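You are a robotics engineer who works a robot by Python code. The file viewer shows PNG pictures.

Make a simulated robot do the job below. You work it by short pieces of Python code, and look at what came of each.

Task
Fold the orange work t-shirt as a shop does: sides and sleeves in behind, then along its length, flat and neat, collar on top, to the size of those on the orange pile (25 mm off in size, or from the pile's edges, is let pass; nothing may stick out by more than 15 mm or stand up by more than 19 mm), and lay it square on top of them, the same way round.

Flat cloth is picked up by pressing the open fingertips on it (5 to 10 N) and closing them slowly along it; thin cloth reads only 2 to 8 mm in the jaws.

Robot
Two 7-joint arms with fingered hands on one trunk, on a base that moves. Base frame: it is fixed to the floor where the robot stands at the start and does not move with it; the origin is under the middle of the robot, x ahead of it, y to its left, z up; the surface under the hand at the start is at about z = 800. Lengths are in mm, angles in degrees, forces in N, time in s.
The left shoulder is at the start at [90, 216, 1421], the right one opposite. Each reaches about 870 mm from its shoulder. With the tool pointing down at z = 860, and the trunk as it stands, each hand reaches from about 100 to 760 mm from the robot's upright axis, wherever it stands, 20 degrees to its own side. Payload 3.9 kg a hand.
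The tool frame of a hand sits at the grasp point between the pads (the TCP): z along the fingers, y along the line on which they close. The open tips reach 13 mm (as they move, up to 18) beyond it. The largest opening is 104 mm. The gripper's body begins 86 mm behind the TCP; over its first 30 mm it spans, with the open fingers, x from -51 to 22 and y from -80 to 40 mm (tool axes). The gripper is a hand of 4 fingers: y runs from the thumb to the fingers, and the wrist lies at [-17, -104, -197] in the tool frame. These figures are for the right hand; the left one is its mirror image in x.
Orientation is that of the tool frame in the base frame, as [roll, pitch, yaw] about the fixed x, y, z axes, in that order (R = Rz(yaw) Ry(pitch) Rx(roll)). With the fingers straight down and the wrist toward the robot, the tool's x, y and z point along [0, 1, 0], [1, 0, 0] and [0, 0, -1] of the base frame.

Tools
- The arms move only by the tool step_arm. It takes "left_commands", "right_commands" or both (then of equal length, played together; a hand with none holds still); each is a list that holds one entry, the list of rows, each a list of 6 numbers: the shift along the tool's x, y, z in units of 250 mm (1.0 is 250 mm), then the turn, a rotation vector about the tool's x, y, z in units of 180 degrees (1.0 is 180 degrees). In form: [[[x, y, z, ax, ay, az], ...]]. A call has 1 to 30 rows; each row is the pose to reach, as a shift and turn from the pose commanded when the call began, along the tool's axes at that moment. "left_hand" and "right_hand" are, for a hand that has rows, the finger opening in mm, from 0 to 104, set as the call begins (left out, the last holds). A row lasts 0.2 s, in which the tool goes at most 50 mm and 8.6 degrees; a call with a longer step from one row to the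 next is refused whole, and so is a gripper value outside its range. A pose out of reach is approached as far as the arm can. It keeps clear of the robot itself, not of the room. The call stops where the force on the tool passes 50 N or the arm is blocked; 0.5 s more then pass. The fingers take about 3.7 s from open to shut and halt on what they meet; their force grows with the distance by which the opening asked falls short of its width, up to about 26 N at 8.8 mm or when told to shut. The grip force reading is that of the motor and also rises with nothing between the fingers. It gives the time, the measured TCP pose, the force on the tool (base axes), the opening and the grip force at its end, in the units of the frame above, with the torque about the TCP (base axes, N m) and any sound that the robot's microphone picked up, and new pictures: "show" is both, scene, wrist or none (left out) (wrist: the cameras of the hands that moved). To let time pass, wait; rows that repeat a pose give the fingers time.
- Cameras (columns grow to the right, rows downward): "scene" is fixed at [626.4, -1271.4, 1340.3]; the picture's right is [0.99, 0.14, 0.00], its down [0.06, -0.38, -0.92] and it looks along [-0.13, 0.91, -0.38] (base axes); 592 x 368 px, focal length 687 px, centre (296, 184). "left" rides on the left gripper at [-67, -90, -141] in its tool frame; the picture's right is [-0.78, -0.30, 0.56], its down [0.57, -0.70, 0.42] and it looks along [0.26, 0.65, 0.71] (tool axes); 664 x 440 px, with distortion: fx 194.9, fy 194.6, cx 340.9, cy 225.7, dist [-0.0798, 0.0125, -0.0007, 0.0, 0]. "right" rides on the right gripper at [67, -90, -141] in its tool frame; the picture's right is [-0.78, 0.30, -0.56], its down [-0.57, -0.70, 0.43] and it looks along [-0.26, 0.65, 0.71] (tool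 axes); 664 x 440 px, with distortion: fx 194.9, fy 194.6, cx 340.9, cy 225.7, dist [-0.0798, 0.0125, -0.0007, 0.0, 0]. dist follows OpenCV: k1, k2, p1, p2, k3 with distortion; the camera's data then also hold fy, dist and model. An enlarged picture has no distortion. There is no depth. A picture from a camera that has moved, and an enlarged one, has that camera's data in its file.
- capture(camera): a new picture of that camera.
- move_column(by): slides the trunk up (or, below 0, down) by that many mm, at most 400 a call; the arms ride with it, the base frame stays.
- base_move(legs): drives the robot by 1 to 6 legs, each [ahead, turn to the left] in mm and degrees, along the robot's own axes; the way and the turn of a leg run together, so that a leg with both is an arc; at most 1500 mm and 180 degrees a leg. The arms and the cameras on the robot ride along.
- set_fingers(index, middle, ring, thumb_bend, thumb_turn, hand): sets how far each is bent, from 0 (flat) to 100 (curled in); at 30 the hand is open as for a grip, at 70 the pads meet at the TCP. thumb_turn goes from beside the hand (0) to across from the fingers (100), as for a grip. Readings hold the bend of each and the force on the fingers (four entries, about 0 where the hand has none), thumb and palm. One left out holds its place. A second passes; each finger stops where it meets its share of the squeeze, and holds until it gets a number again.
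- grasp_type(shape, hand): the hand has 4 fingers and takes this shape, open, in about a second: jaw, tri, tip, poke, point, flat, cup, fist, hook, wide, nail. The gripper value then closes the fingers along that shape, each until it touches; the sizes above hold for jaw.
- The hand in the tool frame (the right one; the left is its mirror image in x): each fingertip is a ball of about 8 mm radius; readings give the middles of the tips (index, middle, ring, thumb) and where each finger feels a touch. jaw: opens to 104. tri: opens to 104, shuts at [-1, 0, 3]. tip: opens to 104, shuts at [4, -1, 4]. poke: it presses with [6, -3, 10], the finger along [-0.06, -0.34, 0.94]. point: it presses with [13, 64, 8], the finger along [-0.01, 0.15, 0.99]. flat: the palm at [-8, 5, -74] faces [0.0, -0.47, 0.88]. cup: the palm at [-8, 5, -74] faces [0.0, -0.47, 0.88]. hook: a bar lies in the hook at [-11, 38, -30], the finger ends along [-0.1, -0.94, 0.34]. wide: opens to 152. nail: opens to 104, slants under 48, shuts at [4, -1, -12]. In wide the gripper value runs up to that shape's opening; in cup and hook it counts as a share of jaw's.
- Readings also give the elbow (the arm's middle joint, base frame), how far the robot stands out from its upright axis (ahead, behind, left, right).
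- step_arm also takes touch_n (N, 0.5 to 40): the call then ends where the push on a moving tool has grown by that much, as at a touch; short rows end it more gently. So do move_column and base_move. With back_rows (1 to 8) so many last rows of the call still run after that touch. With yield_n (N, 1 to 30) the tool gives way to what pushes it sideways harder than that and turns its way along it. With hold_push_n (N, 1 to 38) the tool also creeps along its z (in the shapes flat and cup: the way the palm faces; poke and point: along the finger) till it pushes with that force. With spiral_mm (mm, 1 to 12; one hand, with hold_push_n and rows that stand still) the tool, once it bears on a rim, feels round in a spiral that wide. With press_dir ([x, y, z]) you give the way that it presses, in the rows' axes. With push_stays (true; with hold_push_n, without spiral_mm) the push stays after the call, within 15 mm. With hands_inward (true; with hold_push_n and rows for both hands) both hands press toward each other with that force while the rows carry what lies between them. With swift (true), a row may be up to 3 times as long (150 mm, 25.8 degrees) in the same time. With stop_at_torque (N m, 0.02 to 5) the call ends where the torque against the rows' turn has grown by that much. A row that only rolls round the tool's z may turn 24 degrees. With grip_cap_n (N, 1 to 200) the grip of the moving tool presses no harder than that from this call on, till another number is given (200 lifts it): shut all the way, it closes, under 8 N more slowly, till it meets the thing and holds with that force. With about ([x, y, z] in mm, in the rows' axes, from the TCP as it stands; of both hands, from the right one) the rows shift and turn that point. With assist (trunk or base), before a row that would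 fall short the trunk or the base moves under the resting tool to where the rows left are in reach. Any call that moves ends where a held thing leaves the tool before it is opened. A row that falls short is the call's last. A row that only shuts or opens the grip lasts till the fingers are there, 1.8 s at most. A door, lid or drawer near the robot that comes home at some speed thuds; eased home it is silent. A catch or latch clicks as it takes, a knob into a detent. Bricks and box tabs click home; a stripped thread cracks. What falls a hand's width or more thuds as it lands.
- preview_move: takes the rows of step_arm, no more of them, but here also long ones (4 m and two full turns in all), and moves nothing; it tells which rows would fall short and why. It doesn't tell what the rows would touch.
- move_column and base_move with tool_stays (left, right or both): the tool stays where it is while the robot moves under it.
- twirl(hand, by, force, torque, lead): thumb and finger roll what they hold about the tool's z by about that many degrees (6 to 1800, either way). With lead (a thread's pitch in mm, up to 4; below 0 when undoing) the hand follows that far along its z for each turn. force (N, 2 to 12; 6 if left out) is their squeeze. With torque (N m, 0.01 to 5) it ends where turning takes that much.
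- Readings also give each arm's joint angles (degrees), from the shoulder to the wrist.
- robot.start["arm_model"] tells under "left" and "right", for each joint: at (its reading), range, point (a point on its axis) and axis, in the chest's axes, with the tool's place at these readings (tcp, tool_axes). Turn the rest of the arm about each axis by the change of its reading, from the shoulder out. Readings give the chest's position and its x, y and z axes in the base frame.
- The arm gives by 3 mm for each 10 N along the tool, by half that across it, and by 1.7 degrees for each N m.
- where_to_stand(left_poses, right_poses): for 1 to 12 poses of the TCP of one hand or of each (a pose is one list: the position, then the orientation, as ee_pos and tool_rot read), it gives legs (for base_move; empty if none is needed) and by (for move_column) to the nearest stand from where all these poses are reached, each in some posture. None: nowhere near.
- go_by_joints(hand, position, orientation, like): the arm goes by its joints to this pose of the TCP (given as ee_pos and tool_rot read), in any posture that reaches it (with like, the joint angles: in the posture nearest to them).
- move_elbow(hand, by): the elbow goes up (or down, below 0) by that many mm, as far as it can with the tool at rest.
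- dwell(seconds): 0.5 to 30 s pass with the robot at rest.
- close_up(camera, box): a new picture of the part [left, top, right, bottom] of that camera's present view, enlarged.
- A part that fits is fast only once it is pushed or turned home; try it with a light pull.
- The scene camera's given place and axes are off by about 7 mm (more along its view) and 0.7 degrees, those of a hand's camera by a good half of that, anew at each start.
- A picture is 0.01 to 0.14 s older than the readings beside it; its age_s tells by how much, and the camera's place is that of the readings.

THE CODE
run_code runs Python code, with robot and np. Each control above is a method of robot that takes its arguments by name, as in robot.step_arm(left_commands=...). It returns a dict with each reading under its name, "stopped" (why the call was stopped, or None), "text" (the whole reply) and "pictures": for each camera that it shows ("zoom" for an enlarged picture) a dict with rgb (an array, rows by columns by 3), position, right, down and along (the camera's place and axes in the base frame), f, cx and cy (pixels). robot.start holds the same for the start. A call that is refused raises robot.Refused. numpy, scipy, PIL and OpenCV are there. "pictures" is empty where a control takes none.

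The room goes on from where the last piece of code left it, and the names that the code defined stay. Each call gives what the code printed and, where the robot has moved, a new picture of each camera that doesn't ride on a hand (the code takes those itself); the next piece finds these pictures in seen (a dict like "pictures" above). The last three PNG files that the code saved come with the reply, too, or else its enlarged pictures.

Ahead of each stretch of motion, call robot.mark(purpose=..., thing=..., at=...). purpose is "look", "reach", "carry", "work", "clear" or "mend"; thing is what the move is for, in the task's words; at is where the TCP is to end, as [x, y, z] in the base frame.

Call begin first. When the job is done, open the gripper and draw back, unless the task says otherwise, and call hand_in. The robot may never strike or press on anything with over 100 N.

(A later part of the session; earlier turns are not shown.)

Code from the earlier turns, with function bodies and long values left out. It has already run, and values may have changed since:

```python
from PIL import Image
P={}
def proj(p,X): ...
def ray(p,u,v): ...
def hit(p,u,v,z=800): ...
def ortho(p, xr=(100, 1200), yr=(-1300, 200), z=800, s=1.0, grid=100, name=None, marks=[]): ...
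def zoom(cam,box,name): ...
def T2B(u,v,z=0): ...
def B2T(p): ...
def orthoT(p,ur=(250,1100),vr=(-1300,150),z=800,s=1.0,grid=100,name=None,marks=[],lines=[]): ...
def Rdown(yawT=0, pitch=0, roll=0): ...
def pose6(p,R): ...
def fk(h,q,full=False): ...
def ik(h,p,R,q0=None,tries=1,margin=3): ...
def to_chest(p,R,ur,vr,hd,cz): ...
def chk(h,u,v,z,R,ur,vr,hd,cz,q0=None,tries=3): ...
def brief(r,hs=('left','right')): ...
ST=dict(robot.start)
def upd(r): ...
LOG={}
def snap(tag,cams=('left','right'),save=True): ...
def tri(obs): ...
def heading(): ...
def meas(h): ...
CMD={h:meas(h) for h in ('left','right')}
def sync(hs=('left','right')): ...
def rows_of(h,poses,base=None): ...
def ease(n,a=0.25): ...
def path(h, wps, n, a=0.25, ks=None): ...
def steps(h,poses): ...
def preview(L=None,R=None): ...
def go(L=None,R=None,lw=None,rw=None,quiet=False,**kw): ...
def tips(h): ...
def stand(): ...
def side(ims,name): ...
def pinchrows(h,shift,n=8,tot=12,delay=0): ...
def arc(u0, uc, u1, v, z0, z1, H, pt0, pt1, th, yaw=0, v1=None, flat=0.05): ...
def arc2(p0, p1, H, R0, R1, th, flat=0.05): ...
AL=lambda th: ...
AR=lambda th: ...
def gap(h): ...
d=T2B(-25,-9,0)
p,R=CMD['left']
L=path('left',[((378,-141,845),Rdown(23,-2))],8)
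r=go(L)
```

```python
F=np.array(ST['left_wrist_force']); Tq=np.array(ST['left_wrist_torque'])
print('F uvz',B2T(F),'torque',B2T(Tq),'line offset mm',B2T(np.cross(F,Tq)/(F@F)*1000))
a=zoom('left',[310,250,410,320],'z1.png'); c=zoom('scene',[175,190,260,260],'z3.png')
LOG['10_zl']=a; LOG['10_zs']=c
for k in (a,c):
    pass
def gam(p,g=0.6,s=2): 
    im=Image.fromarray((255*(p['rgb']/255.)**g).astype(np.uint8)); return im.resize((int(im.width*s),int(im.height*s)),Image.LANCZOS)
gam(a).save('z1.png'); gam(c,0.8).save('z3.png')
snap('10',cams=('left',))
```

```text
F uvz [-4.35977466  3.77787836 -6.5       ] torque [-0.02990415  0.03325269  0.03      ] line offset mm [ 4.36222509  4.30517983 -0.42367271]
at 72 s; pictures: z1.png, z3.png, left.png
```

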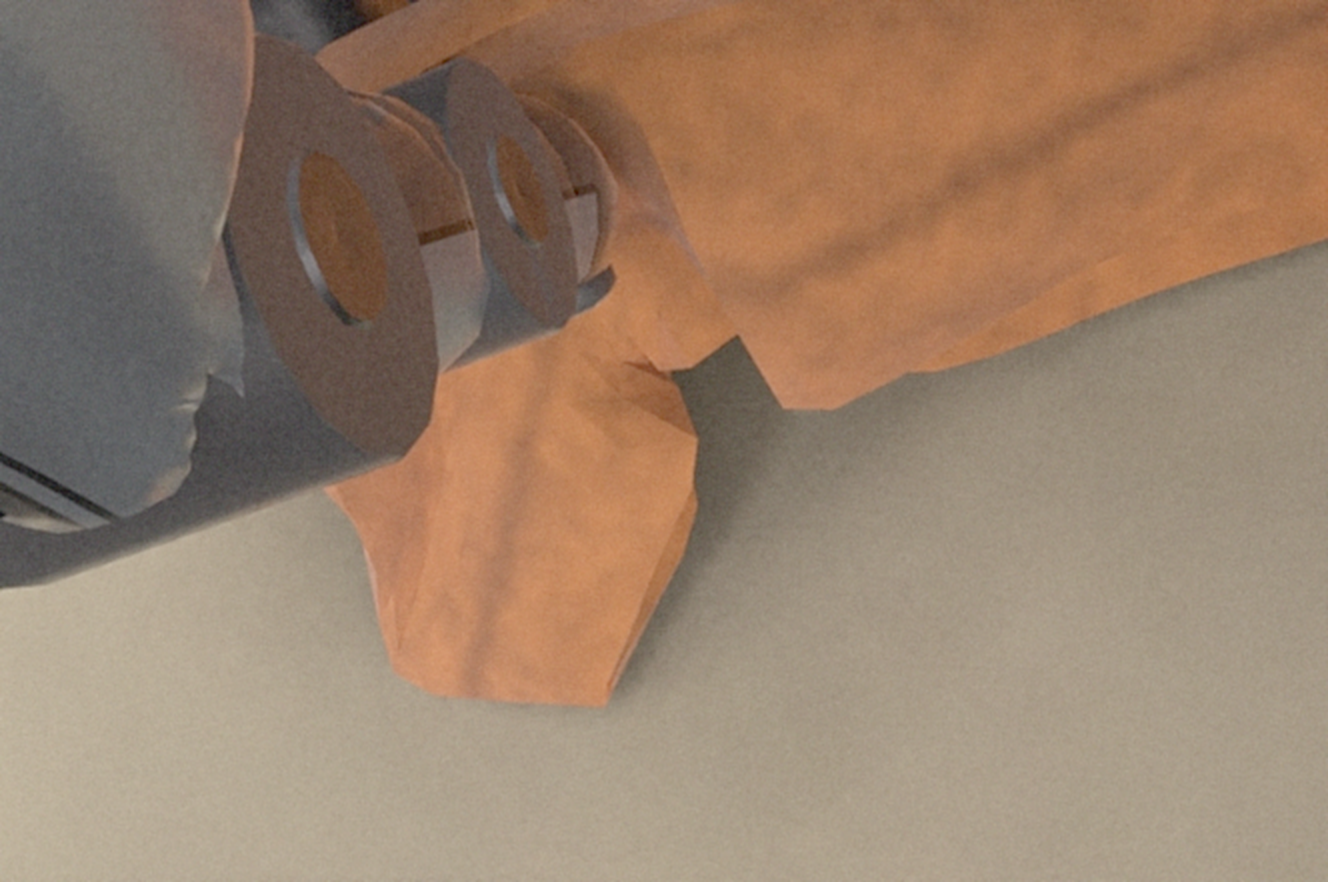

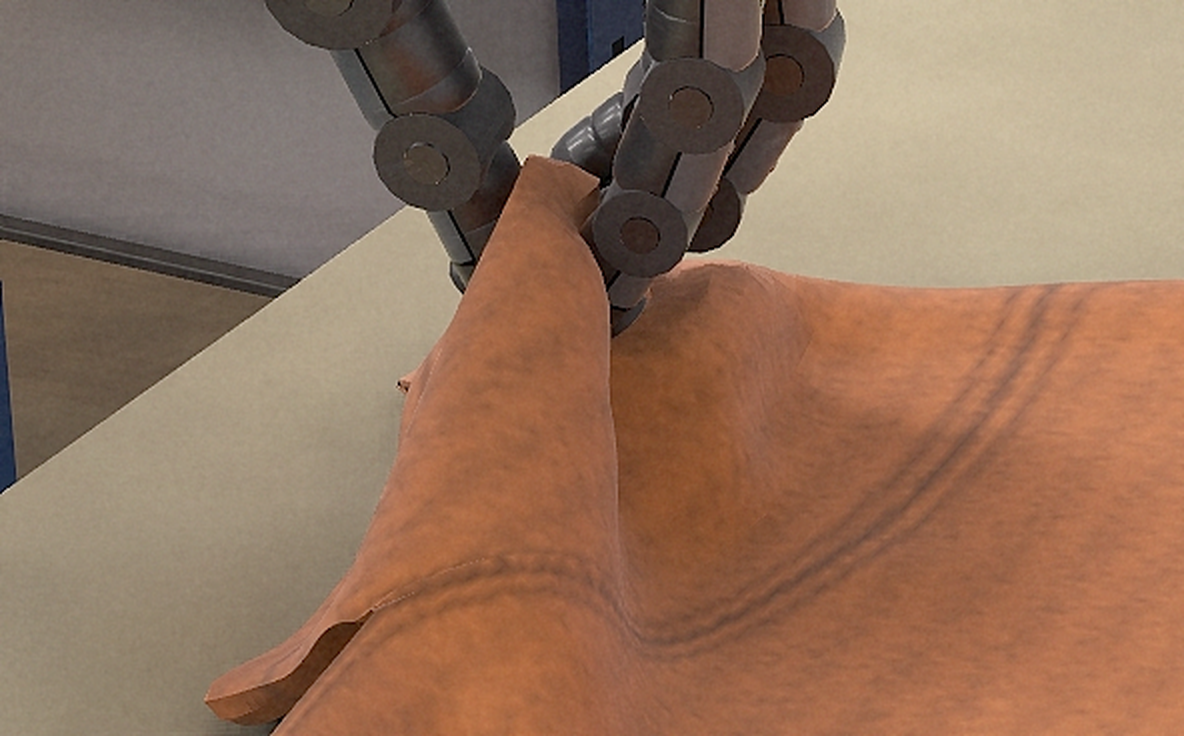

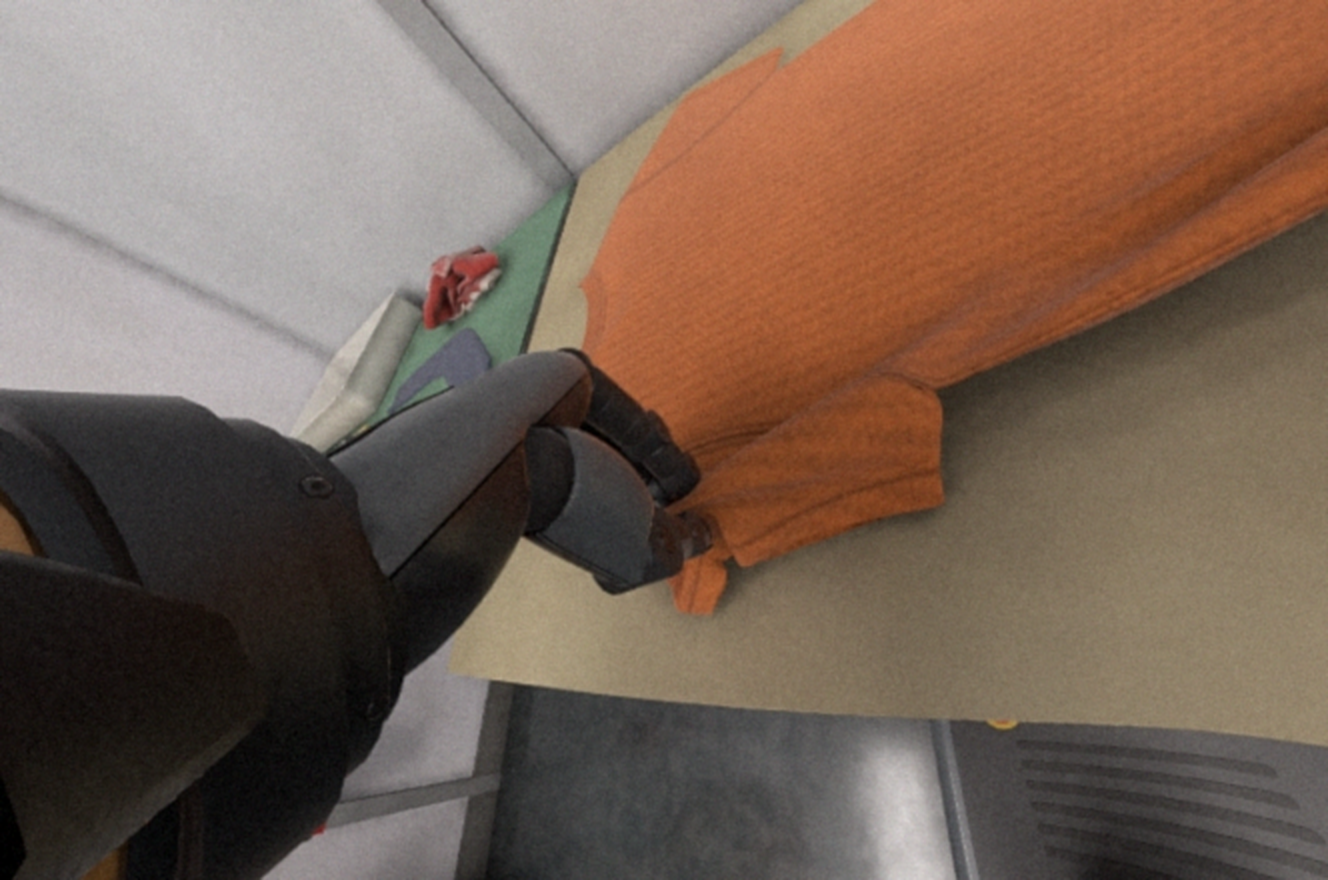

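```python
robot.mark(purpose='mend',thing='near sleeve of the orange work t-shirt, caught on the table',at=[float(x) for x in T2B(368,-134,865)])
def anchor(h='left'):
    F=np.array(ST[h+'_wrist_force']); Tq=np.array(ST[h+'_wrist_torque']); p=meas(h)[0]+np.cross(F,Tq)/(F@F)*1000
    return B2T(F).round(1),round(float(np.linalg.norm(F)),1),B2T(p+F*(797-p[2])/F[2]).round()
CMD['left']=(T2B(378,-141,845),Rdown(23,-2))
for i in range(4):
    p,R=CMD['left']; q=(p+T2B(-3,2,5),R)
    r=go([((p+q[0])/2,R),q],quiet=True); CMD['left']=q if not r['stopped'] else meas('left')
    print(B2T(r['left_ee_pos']).round(1),anchor(),r['left_width'],gap('left'),r['right_wrist_force'])
    f=np.linalg.norm(r['left_wrist_force'])
    if r['stopped'] or f>15 or f<4 or min(gap('left'))<15.5: break
a=zoom('left',[290,220,440,320],'z1.png'); c=zoom('scene',[160,150,320,270],'z3.png')
```

```text
>> ["left joints allow a turn about the tool's z of: [350.0, -60.0]"]
[ 371.5 -136.5  843.6] (array([-4.1,  3.5, -7.8]), 9.5, array([ 352., -111.,  797.])) 2.5 [18.9, 20.5, 31.8] [0.8, 1.4, 0.7]
  >> ["left joints allow a turn about the tool's z of: [350.0, -60.0]"]
[ 368.5 -134.9  847.9] (array([-3.6,  3.5, -9.2]), 10.5, array([ 358., -113.,  797.])) 2.3 [17.6, 20.5, 31.8] [0.7, 1.5, 0.8]
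  >> ["left joints allow a turn about the tool's z of: [350.0, -60.0]"]
[ 365.5 -132.5  852.2] (array([ -3.2,   3.5, -10.1]), 11.2, array([ 354., -109.,  797.])) 0.4 [18.4, 21.5, 30.3] [0.7, 1.5, 0.8]
  >> ["left joints allow a turn about the tool's z of: [350.0, -60.0]"]
[ 363.  -130.5  856.7] (array([ -3.1,   3.2, -11.8]), 12.6, array([ 350., -111.,  797.])) 0.0 [17.6, 20.9, 31.4] [0.7, 1.7, 0.8]
at 76 s; pictures: scene, z1.png, z3.png
```

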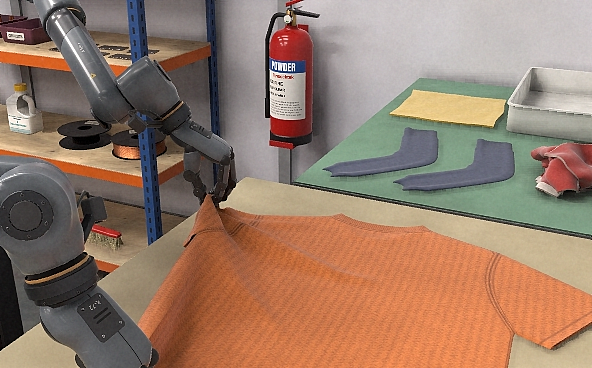

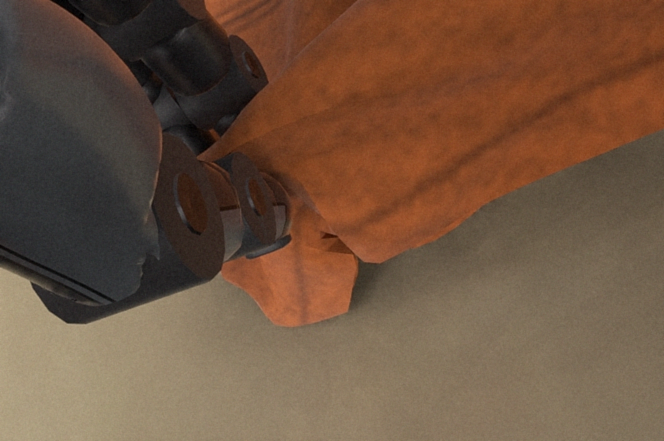

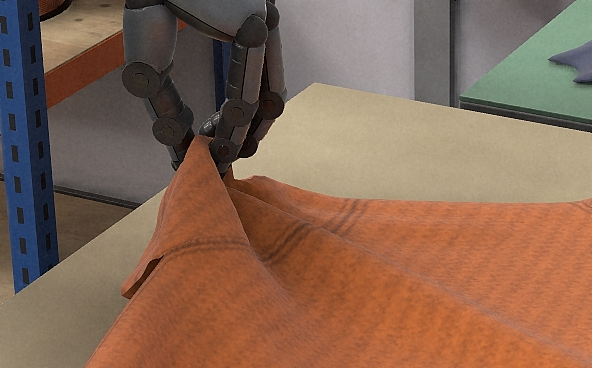

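```python
for i in range(5):
    p,R=CMD['left']; q=(p+T2B(-2,1,5),R)
    r=go([((p+q[0])/2,R),q],quiet=True); CMD['left']=q if not r['stopped'] else meas('left')
    print(B2T(r['left_ee_pos']).round(1),anchor(),r['left_width'],gap('left'),r['right_wrist_force'])
    f=np.linalg.norm(r['left_wrist_force'])
    if r['stopped'] or f>19 or f<9 or min(gap('left'))<15.5: break
a=zoom('left',[290,220,440,320],'z1.png'); c=zoom('scene',[160,150,320,270],'z3.png')
```

```text
>> ["left joints allow a turn about the tool's z of: [350.0, -60.0]"]
[ 360.  -128.9  860.7] (array([ -2.7,   3.5, -13.6]), 14.3, array([ 350., -110.,  797.])) 0.0 [17.4, 21.6, 30.2] [0.6, 1.7, 0.8]
  >> ["left joints allow a turn about the tool's z of: [350.0, -60.0]"]
[ 358.1 -128.2  864.2] (array([ -2.8,   4.1, -16.4]), 17.1, array([ 348., -109.,  797.])) 0.0 [17.1, 20.8, 29.6] [0.6, 2.0, 0.8]
  >> ["left joints allow a turn about the tool's z of: [350.0, -60.0]"]
[ 355.9 -126.5  867.5] (array([ -2.5,   3.9, -19.7]), 20.2, array([ 348., -112.,  797.])) 0.0 [18.6, 20.9, 28.5] [0.6, 2.1, 0.9]
at 79 s; pictures: scene, z1.png, z3.png
```

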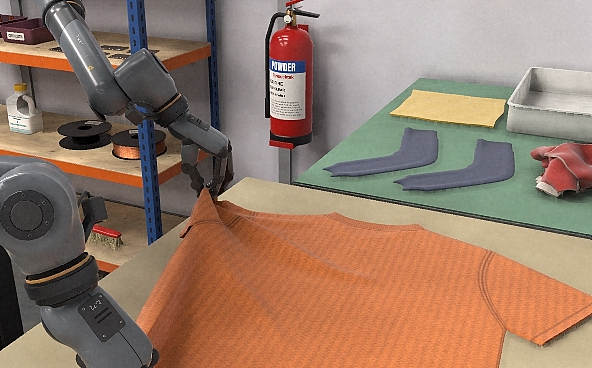

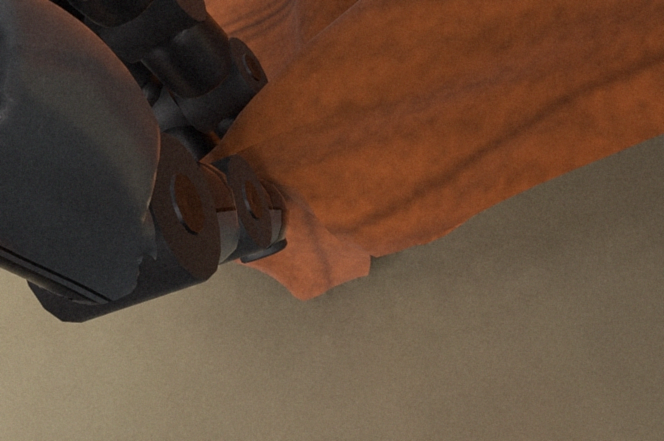

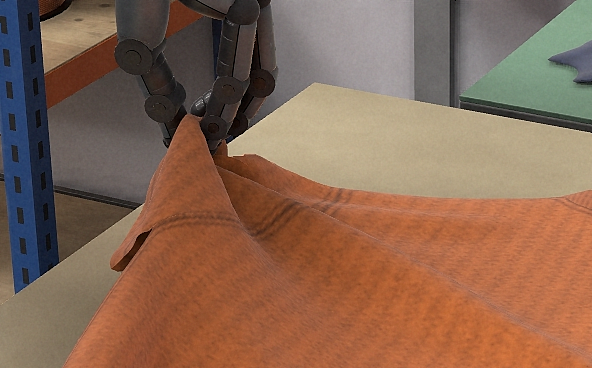

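```python
L=path('left',[((325,-124,846),Rdown(18,-3)),((300,-122,822),Rdown(12,-3))],10)
Rr=path('right',[((497,-612,858),Rdown(0,-10))],10)
preview(L,Rr)
Lx=path('left',[((325,-124,846),Rdown(18,-3)),((300,-122,822),Rdown(12,-3)),((230,-122,815),Rdown(8,-3))],14)
preview(Lx)
robot.mark(purpose='mend',thing='near sleeve of the orange work t-shirt, caught on the table',at=[float(x) for x in T2B(240,-122,818)])
r=go(L,Rr); CMD['left']=L[-1] if not r['stopped'] else meas('left')
print(anchor(),gap('left'),gap('right'))
a=zoom('left',[290,200,470,320],'z1.png'); c=zoom('scene',[130,150,320,280],'z3.png')
```

```text
L steps [11.2  1.9]
R steps [6.7 1. ]
every row is in reach
left fingertips at the last pose, as now bent (base frame): [[262.0, -205.0, 815.0], [265.0, -187.0, 814.0], [258.0, -168.0, 819.0], [247.0, -195.0, 817.0]]
right fingertips at the last pose, as now bent (base frame): [[321.0, -716.0, 854.0], [318.0, -734.0, 853.0], [309.0, -750.0, 858.0], [304.0, -720.0, 856.0]]
L steps [15.6  2.5]
every row is in reach
left fingertips at the last pose, as now bent (base frame): [[194.0, -186.0, 809.0], [198.0, -169.0, 808.0], [193.0, -150.0, 812.0], [179.0, -175.0, 811.0]]
t 81.9 stopped None robot [-6.1, -394.7, -16.4] chest z 1397.8
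  left uvz [ 301.5 -121.8  820.3] rot [-177.0, -0.1, 86.5] F [4.0, -1.2, 2.4] w 0.0 g 25.5 q [-51.5, 34.8, -28.9, 108.8, -45.4, -29.6, 80.8]
  right uvz [ 496.1 -611.1  857.8] rot [-169.8, -0.4, 74.5] F [0.4, 1.4, 0.5] w 0.0 g 27.0 q [-11.6, 38.8, -37.3, 109.1, 3.4, -55.1, 46.2]
  >> ["left joints allow a turn about the tool's z of: [330.0, -60.0]", "right joints allow a turn about the tool's z of: [120.0, -230.0]"]
(array([ 4.2, -0.1,  2.4]), 4.8, array([ 263., -119.,  797.])) [17.0, 20.1, 29.0] [17.3, 20.5, 31.2]
at 82 s; pictures: scene, z1.png, z3.png
```

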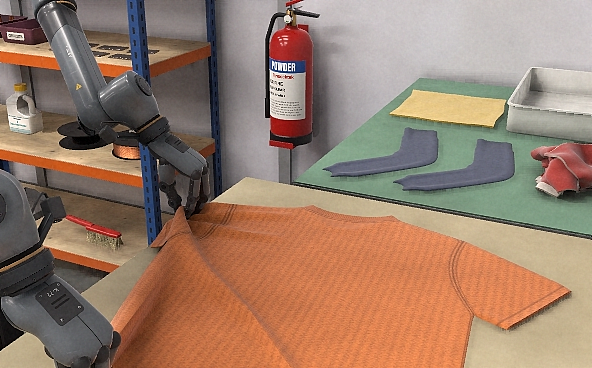

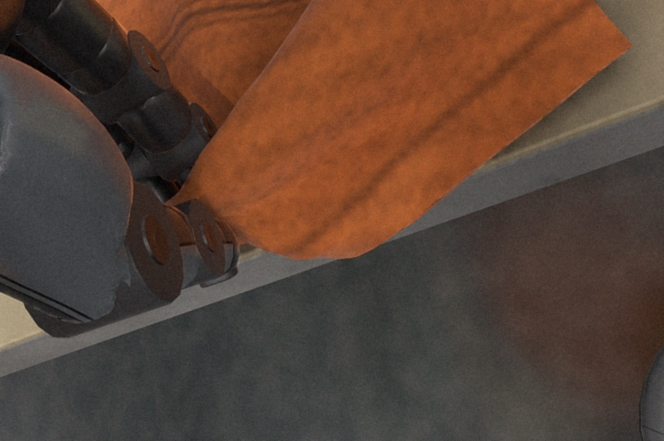

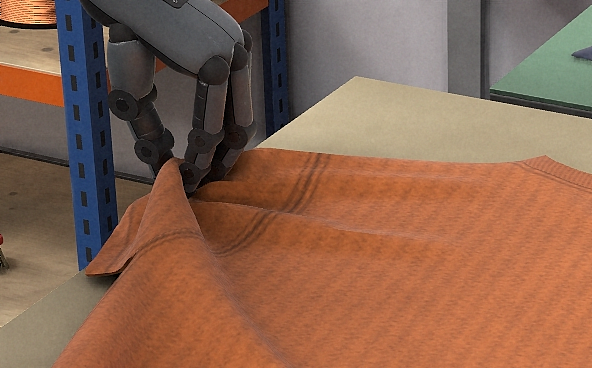

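```python
for i in range(8):
    p,R=CMD['left']; q=(p+T2B(-9,0,0.5 if i<4 else 0),R)
    p2,R2=CMD['right']; q2=(p2+T2B(-7,1,0),R2)
    r=go([((p+q[0])/2,R),q],[((p2+q2[0])/2,R2),q2],quiet=True); CMD['left']=q if not r['stopped'] else meas('left')
    print(B2T(r['left_ee_pos']).round(1),anchor(),r['left_width'],gap('left'),r['right_wrist_force'])
    f=np.linalg.norm(r['left_wrist_force'])
    if r['stopped'] or f>20 or f<2.5 or min(gap('left'))<15.5: break
a=zoom('left',[290,180,500,320],'z1.png'); c=zoom('scene',[110,150,300,280],'z3.png')
```

```text
>> ["left joints allow a turn about the tool's z of: [330.0, -60.0]", "right joints allow a turn about the tool's z of: [110.0, -240.0]"]
[ 295.  -121.8  821.6] (array([8.4, 1.3, 1.6]), 8.6, array([ 271., -122.,  797.])) 0.0 [17.0, 20.5, 29.0] [0.4, 1.4, 0.5]
  >> ["left joints allow a turn about the tool's z of: [330.0, -60.0]", "right joints allow a turn about the tool's z of: [110.0, -240.0]"]
[ 289.2 -120.8  822.7] (array([12.9,  1. ,  1.6]), 13.0, array([ 257., -120.,  797.])) 0.0 [18.0, 22.7, 29.5] [0.4, 1.4, 0.5]
  >> ["left joints allow a turn about the tool's z of: [330.0, -60.0]", "right joints allow a turn about the tool's z of: [110.0, -240.0]"]
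[ 282.  -120.8  823.1] (array([16.7,  1.7,  0.9]), 16.9, array([ 199., -124.,  797.])) 0.0 [19.6, 23.5, 29.0] [0.5, 1.3, 0.5]
  >> ["left joints allow a turn about the tool's z of: [330.0, -60.0]", "right joints allow a turn about the tool's z of: [110.0, -240.0]"]
[ 273.  -120.7  823.4] (array([17.2,  1.2,  0.4]), 17.2, array([   3., -134.,  797.])) 0.0 [19.6, 23.5, 29.0] [0.3, 1.4, 0.4]
  >> ["left joints allow a turn about the tool's z of: [330.0, -60.0]", "right joints allow a turn about the tool's z of: [110.0, -250.0]"]
[ 258.3 -121.7  822.2] (array([10.1,  0.4, -0.4]), 10.1, array([ 315., -115.,  797.])) 0.0 [17.8, 20.6, 28.6] [0.5, 1.3, 0.4]
  >> ["left joints allow a turn about the tool's z of: [330.0, -60.0]", "right joints allow a turn about the tool's z of: [100.0, -280.0]"]
[ 254.1 -121.6  822.8] (array([14.6,  0.6, -0.8]), 14.6, array([ 345., -112.,  797.])) 0.0 [17.8, 20.6, 28.6] [0.1, 1.6, 0.4]
  >> ["left joints allow a turn about the tool's z of: [330.0, -50.0]", "right joints allow a turn about the tool's z of: [100.0, -280.0]"]
[ 247.8 -121.7  823.2] (array([19.3,  1. , -2.6]), 19.5, array([ 287., -114.,  797.])) 0.0 [19.4, 23.7, 29.0] [0.3, 1.3, 0.3]
  >> ["left joints allow a turn about the tool's z of: [330.0, -50.0]", "right joints allow a turn about the tool's z of: [100.0, -290.0]"]
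[ 240.5 -121.6  822.9] (array([22.3,  0.8, -2.3]), 22.4, array([ 320., -112.,  797.])) 0.0 [19.6, 24.7, 27.5] [0.4, 1.4, 0.4]
at 91 s; pictures: scene, z1.png, z3.png
```

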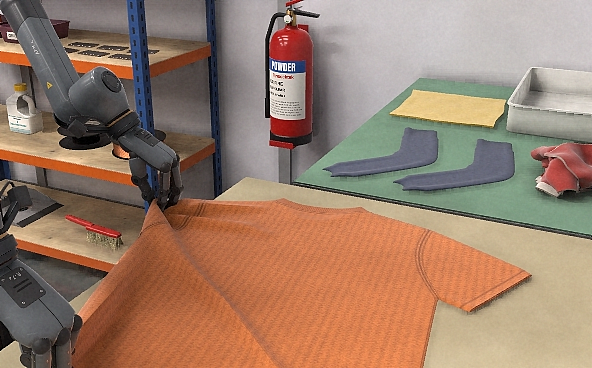

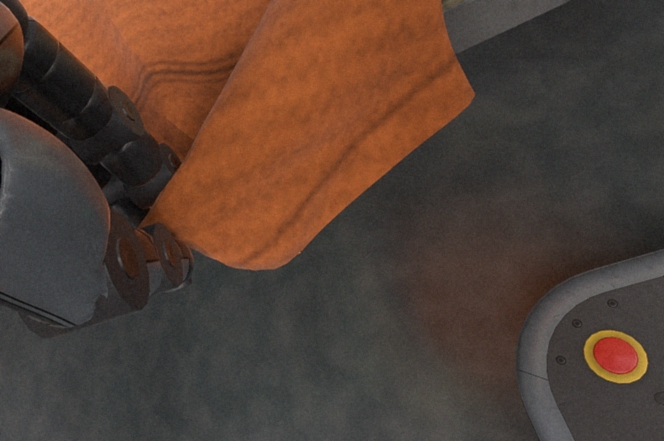

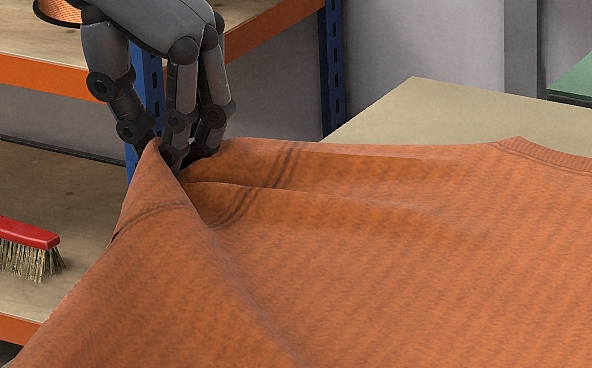

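```python
for i in range(7):
    p,R=CMD['left']; q=(p+T2B(-6,0,0),R)
    p2,R2=CMD['right']; q2=(p2+T2B(-5,1,0),R2)
    r=go([((p+q[0])/2,R),q],[((p2+q2[0])/2,R2),q2],quiet=True); CMD['left']=q if not r['stopped'] else meas('left')
    print(B2T(r['left_ee_pos']).round(1),anchor(),r['left_width'],gap('left'),r['right_wrist_force'],r['left_joint angles'])
    f=np.linalg.norm(r['left_wrist_force'])
    if r['stopped'] or f>27 or f<4 or min(gap('left'))<15.5: break
a=zoom('left',[290,180,500,320],'z1.png'); c=zoom('scene',[90,150,280,280],'z3.png')
```

```text
>> ["left joints allow a turn about the tool's z of: [330.0, -60.0]", "right joints allow a turn about the tool's z of: [100.0, -290.0]"]
[ 235.7 -121.6  823.7] (array([25.1,  1.1, -3. ]), 25.3, array([ 304., -113.,  797.])) 0.0 [19.4, 24.0, 26.7] [0.5, 1.0, 0.4] [-65.4, 25.3, -19.9, 106.3, -70.0, -14.8, 93.8]
  >> ["left joints allow a turn about the tool's z of: [330.0, -60.0]", "right joints allow a turn about the tool's z of: [100.0, -290.0]"]
[ 231.7 -121.3  823.3] (array([27.1,  0.9, -3.1]), 27.3, array([ 293., -114.,  797.])) 0.0 [21.1, 23.9, 25.7] [0.4, 1.5, 0.5] [-65.8, 25.7, -19.4, 105.8, -73.9, -14.2, 98.2]
at 93 s; pictures: scene, z1.png, z3.png
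```

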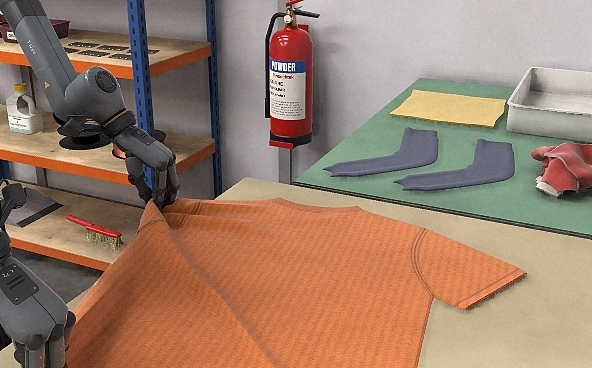

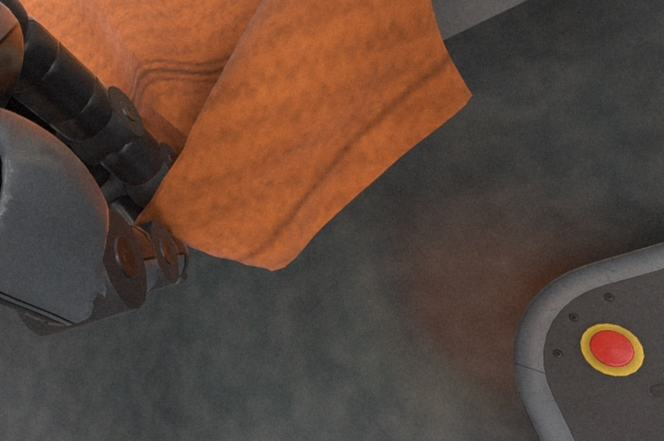

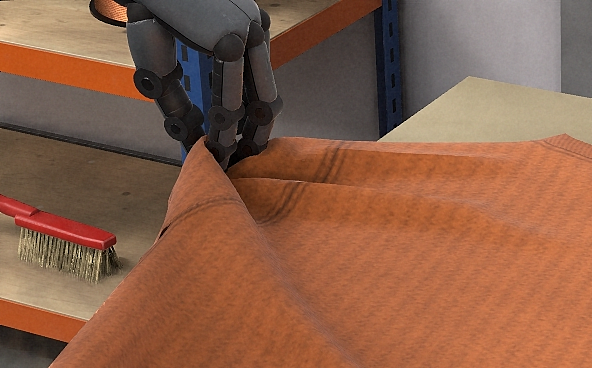

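```python
print(B2T(CMD['left'][0]),B2T(CMD['right'][0]))
L=path('left',[((262,-121,832),Rdown(12,-3)),((296,-121,846),Rdown(12,-3))],8)
r=go(L); CMD['left']=L[-1] if not r['stopped'] else meas('left')
print(anchor(),gap('left'),r['right_wrist_force'])
a=zoom('left',[290,180,500,320],'z1.png'); c=zoom('scene',[110,140,300,270],'z3.png')
```

```text
[ 216. -122.  824.] [ 431. -602.  858.]
t 95.5 stopped None robot [-6.1, -394.7, -16.4] chest z 1396.6
  left uvz [ 294.9 -121.6  842.9] rot [-176.6, 0.0, 86.6] F [-0.2, 0.3, -2.2] w 0.0 g 26.1 q [-54.5, 37.8, -28.9, 114.4, -43.4, -31.8, 79.8]
  >> ["left joints allow a turn about the tool's z of: [330.0, -70.0]"]
(array([-0.3,  0.2, -2.2]), 2.2, array([ 339., -113.,  797.])) [19.7, 17.5, 25.7] [0.5, 0.9, 0.5]
at 96 s; pictures: scene, z1.png, z3.png
```

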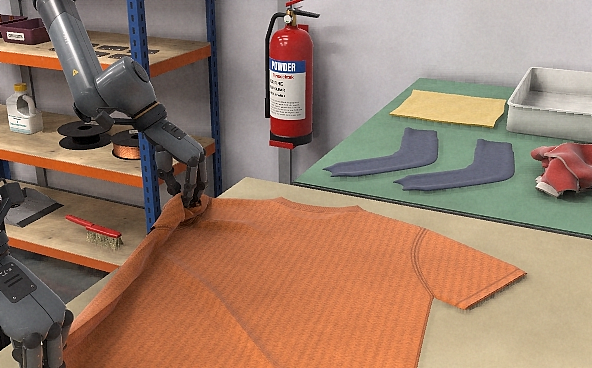

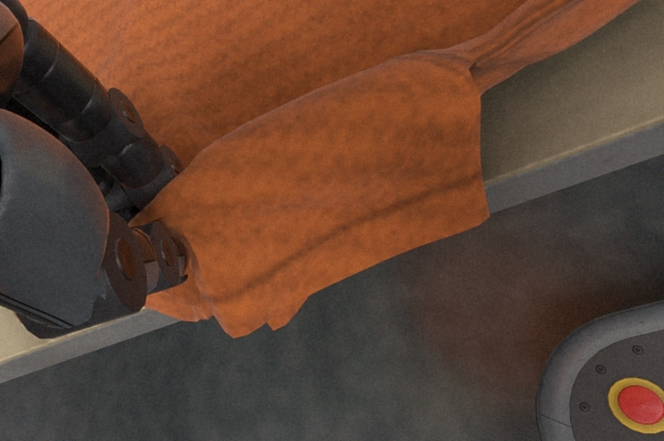

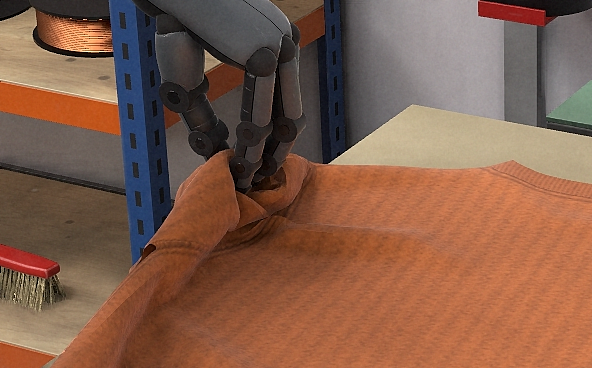

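```python
L=path('left',[((296,-121,866),Rdown(12,-3))],5)
r=go(L); CMD['left']=L[-1] if not r['stopped'] else meas('left')
print(anchor(),gap('left'),r['right_wrist_force'])
a=zoom('left',[310,240,430,320],'z1.png'); gam(a).save('z1.png'); c=zoom('scene',[130,150,280,260],'z3.png')
snap('11',cams=('right',))
```

```text
t 97.4 stopped None robot [-6.1, -394.7, -16.4] chest z 1396.7
  left uvz [ 293.8 -119.3  857. ] rot [-176.3, 0.0, 86.7] F [-1.8, 1.7, -17.2] w 0.0 g 25.9 q [-56.1, 39.4, -28.6, 117.8, -41.8, -33.2, 78.6]
  >> ["left joints allow a turn about the tool's z of: [330.0, -70.0]"]
(array([ -2.2,   1.2, -17.2]), 17.4, array([ 289., -113.,  797.])) [20.7, 18.2, 26.0] [0.5, 1.0, 0.6]
at 98 s; pictures: scene, z1.png, z3.png, right.png
```

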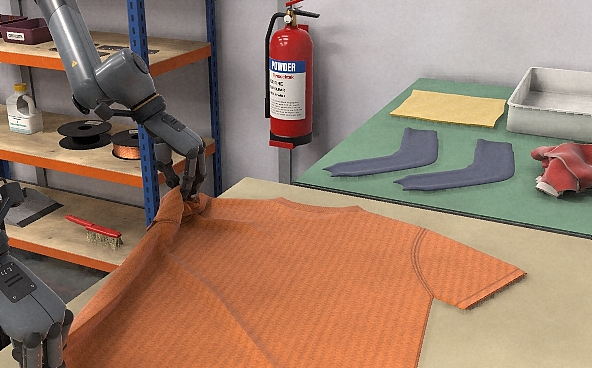

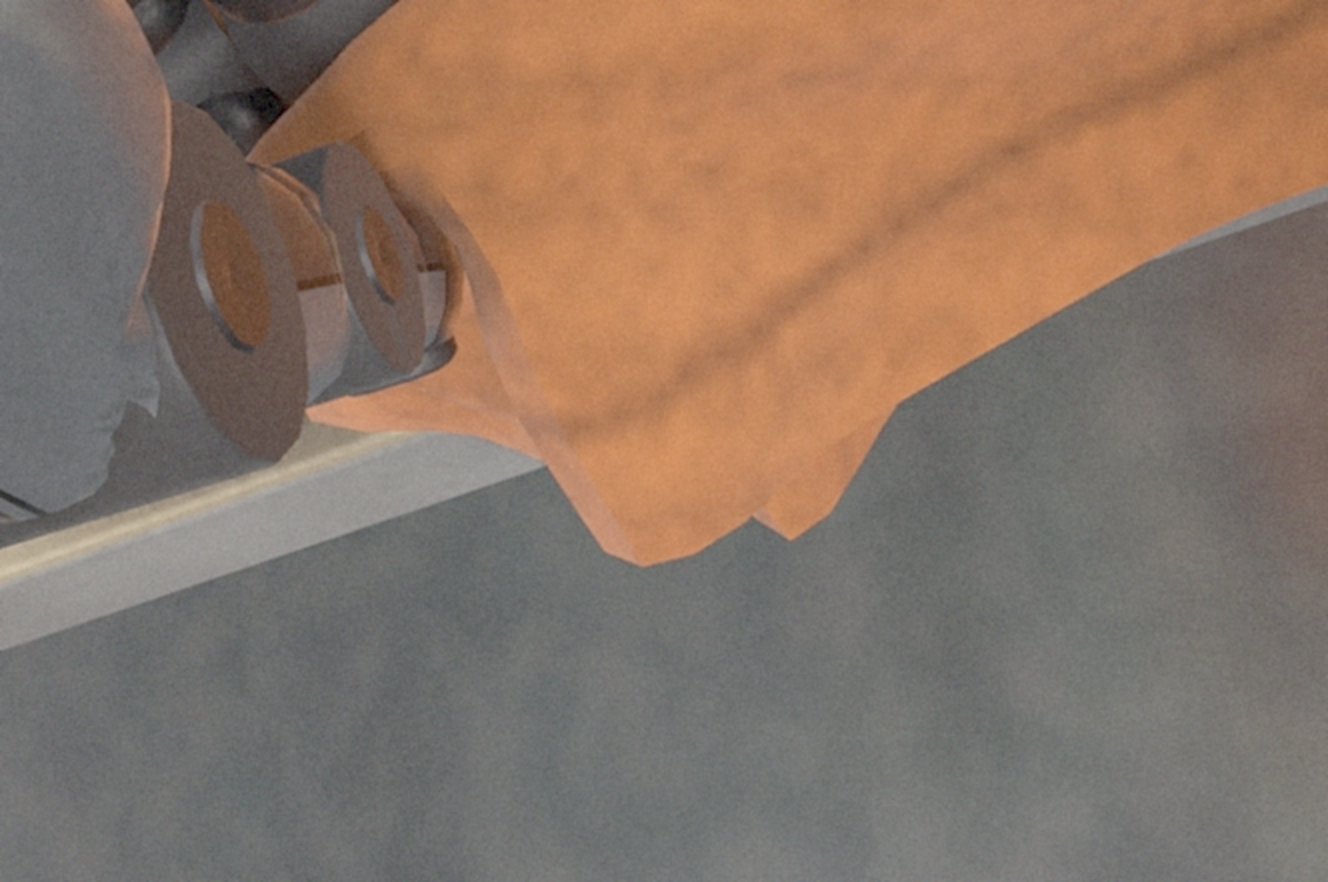

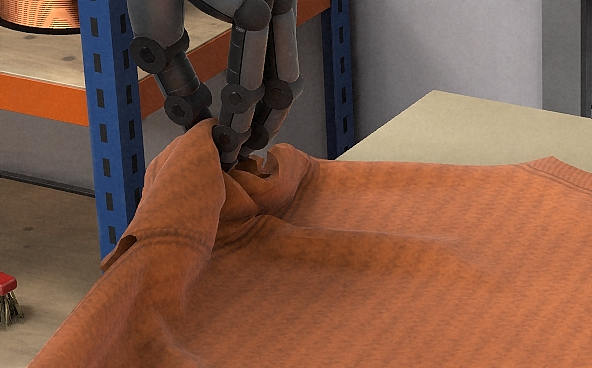

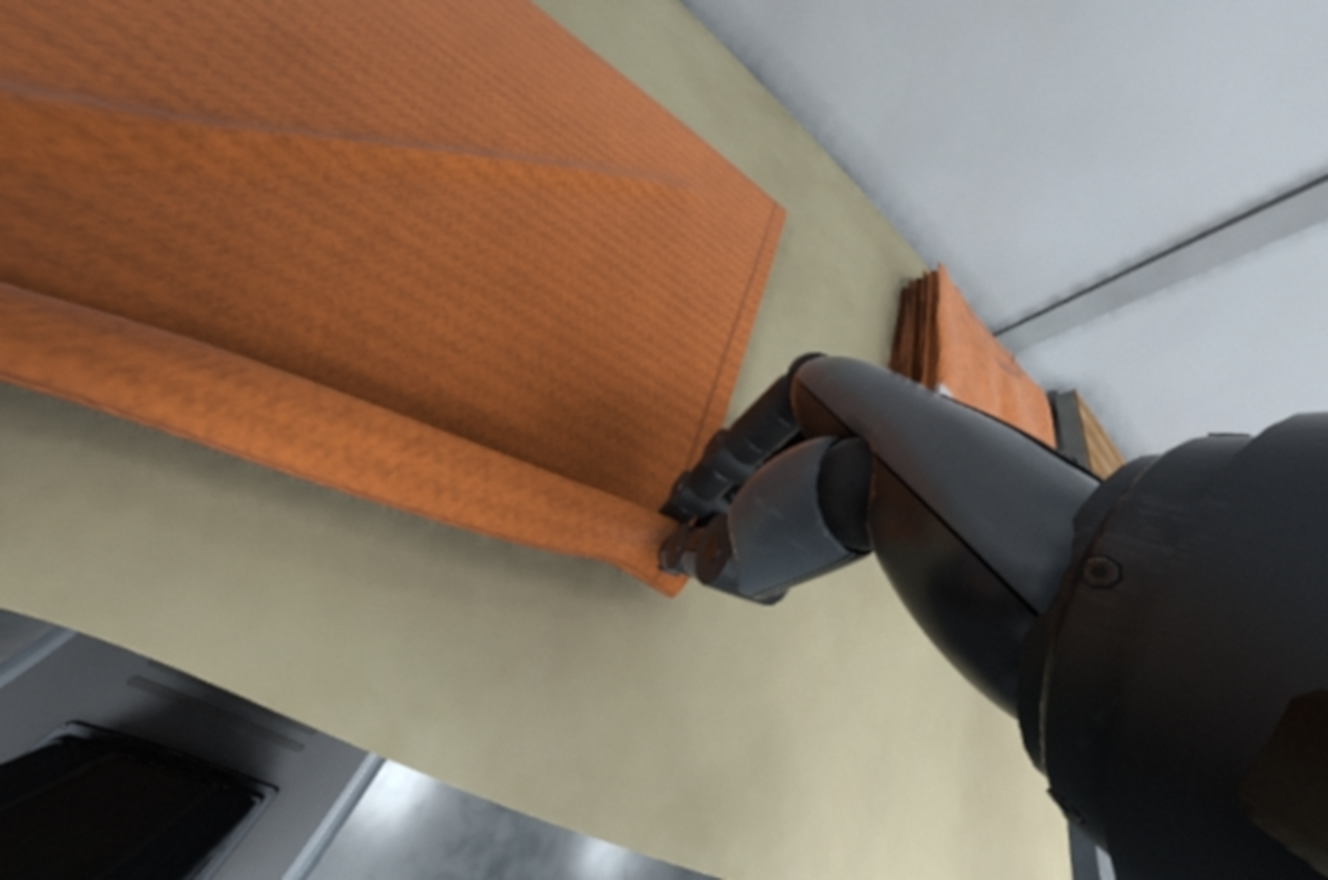

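```python
print('edge',[B2T(hit(a,u,v,797)).round() for u,v in [(0,292),(200,218)]])
for u,v in [(0,325),(270,232)]:
    d=B2T(ray(a,u,v)); c0=B2T(a['position']); print('band bottom',(c0+d*(296-c0[0])/d[0]).round())
for pt in (0,15,30):
    print(pt); preview(path('left',[((262,-120,825),Rdown(12,-3)),((243,-118,785),Rdown(8,pt/2)),((248,-116,735),Rdown(5,pt))],14))
ur,vr,hd,cz=stand()
for du in (0,-60,-120):
    print(du,[chk('left',255,-116,725,Rdown(0,pt),ur+du,vr,hd,c_,q0=ST['left_joint angles'],tries=1) for pt in (15,35) for c_ in (1397,1320)])
```

```text
edge [array([295., -30., 797.]), array([295., -89., 797.])]
band bottom [296.  -2. 765.]
band bottom [296. -92. 767.]
0
L steps [14.8  1.6]
every row is in reach
left fingertips at the last pose, as now bent (base frame): [[216.0, -187.0, 727.0], [221.0, -168.0, 726.0], [213.0, -149.0, 732.0], [204.0, -172.0, 731.0]]
15
L steps [15.5  2.8]
every row is in reach
left fingertips at the last pose, as now bent (base frame): [[217.0, -187.0, 730.0], [222.0, -169.0, 729.0], [213.0, -149.0, 732.0], [204.0, -173.0, 730.0]]
30
L steps [18.7  4.1]
every row is in reach
left fingertips at the last pose, as now bent (base frame): [[218.0, -187.0, 733.0], [223.0, -169.0, 732.0], [213.0, -149.0, 732.0], [205.0, -173.0, 729.0]]
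0 [(0, [-29, 46, -55, 71, -106, -45, 158]), (0, [-50, 46, -32, 92, -117, -32, 154]), (5, [-11, 37, -91, 47, -90, -82, 169]), (0, [-34, 47, -54, 74, -117, -67, 163])]
-60 [(0, [-45, -4, -2, 76, -31, 20, 22]), (0, [-57, 0, -7, 95, -40, 13, 35]), (0, [-37, -1, -2, 57, -10, 51, 5]), (0, [-53, 6, -12, 86, -1, 38, 1])]
-120 [(0, [-38, -4, -1, 75, -34, 15, 27]), (0, [-49, 3, -7, 94, -46, 7, 44]), (0, [-32, -3, 0, 58, -12, 45, 6]), (0, [-46, -4, -3, 82, -21, 35, 14])]
at 98 s; pictures: scene
```

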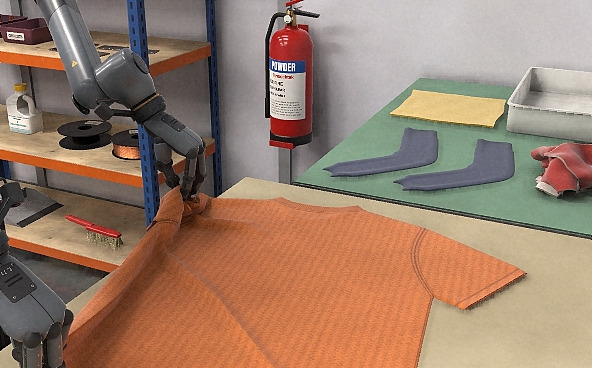

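```python
robot.mark(purpose='mend',thing='near sleeve of the orange work t-shirt, caught on the table edge',at=[float(x) for x in T2B(250,-116,735)])
L=path('left',[((268,-119,828),Rdown(12,0)),((250,-117,790),Rdown(8,10)),((252,-116,768),Rdown(6,16))],12)
Rr=path('right',[((418,-596,850),Rdown(0,-8))],12)
r=go(L,Rr); CMD['left']=L[-1] if not r['stopped'] else meas('left')
print(anchor(),gap('left'),r['right_wrist_force'],r['left_finger forces'])
a=zoom('left',[290,180,500,320],'z1.png'); c=zoom('scene',[90,170,280,300],'z3.png')
```

```text
t 101.0 stopped None robot [-6.1, -394.7, -16.4] chest z 1397.0
  left uvz [ 251.4 -116.   765.9] rot [164.4, -0.2, 80.5] F [0.2, -0.5, 0.9] w 0.0 g 26.0 q [-46.8, 38.5, -32.0, 83.0, -119.1, -35.0, 156.7]
  right uvz [ 417.3 -595.6  850.2] rot [-172.1, -0.2, 74.8] F [0.2, 0.9, 0.6] w 0.0 g 26.0 q [-25.7, 38.8, -38.9, 115.0, -11.4, -49.4, 51.6]
  >> ["left joints allow a turn about the tool's z of: [150.0, -80.0]", "right joints allow a turn about the tool's z of: [90.0, -60.0]"]
(array([ 0.3, -0.4,  0.9]), 1.0, array([ 213., -122.,  797.])) [19.9, 17.2, 25.8] [0.2, 0.9, 0.6] [0.1, 0.0, 0.1, 0.1, 0.0, 0.0]
at 101 s; pictures: scene, z1.png, z3.png
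```

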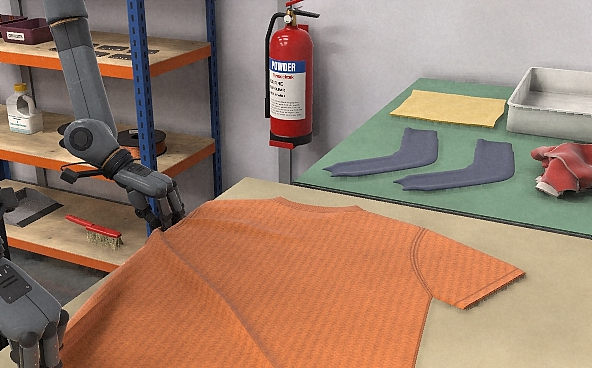

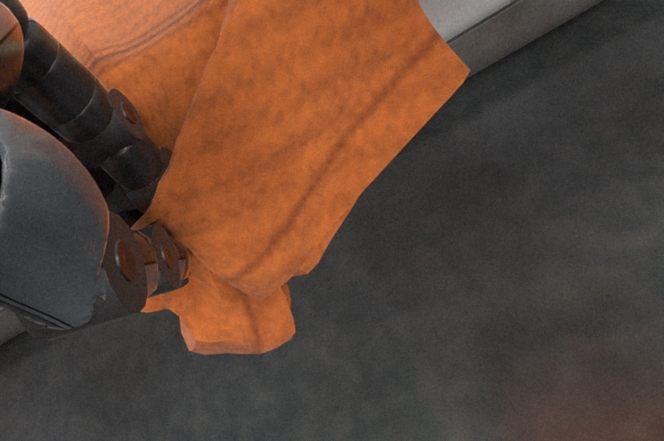

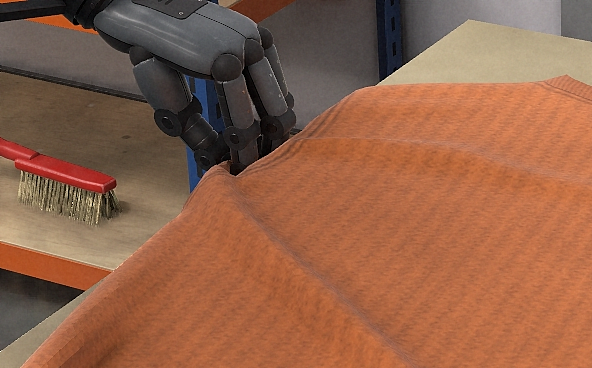

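```python
snap('12',cams=('left',),save=False); gam(P['left'],0.6).save('left.png')
a=zoom('left',[400,100,664,280],'z1.png'); gam(a,0.6,1.5).save('z1.png'); LOG['12_z']=a
print(B2T(P['left']['position']))
```

```text
[ 133.10509068 -195.16027986  876.5       ]
at 101 s; pictures: left.png, z1.png
```

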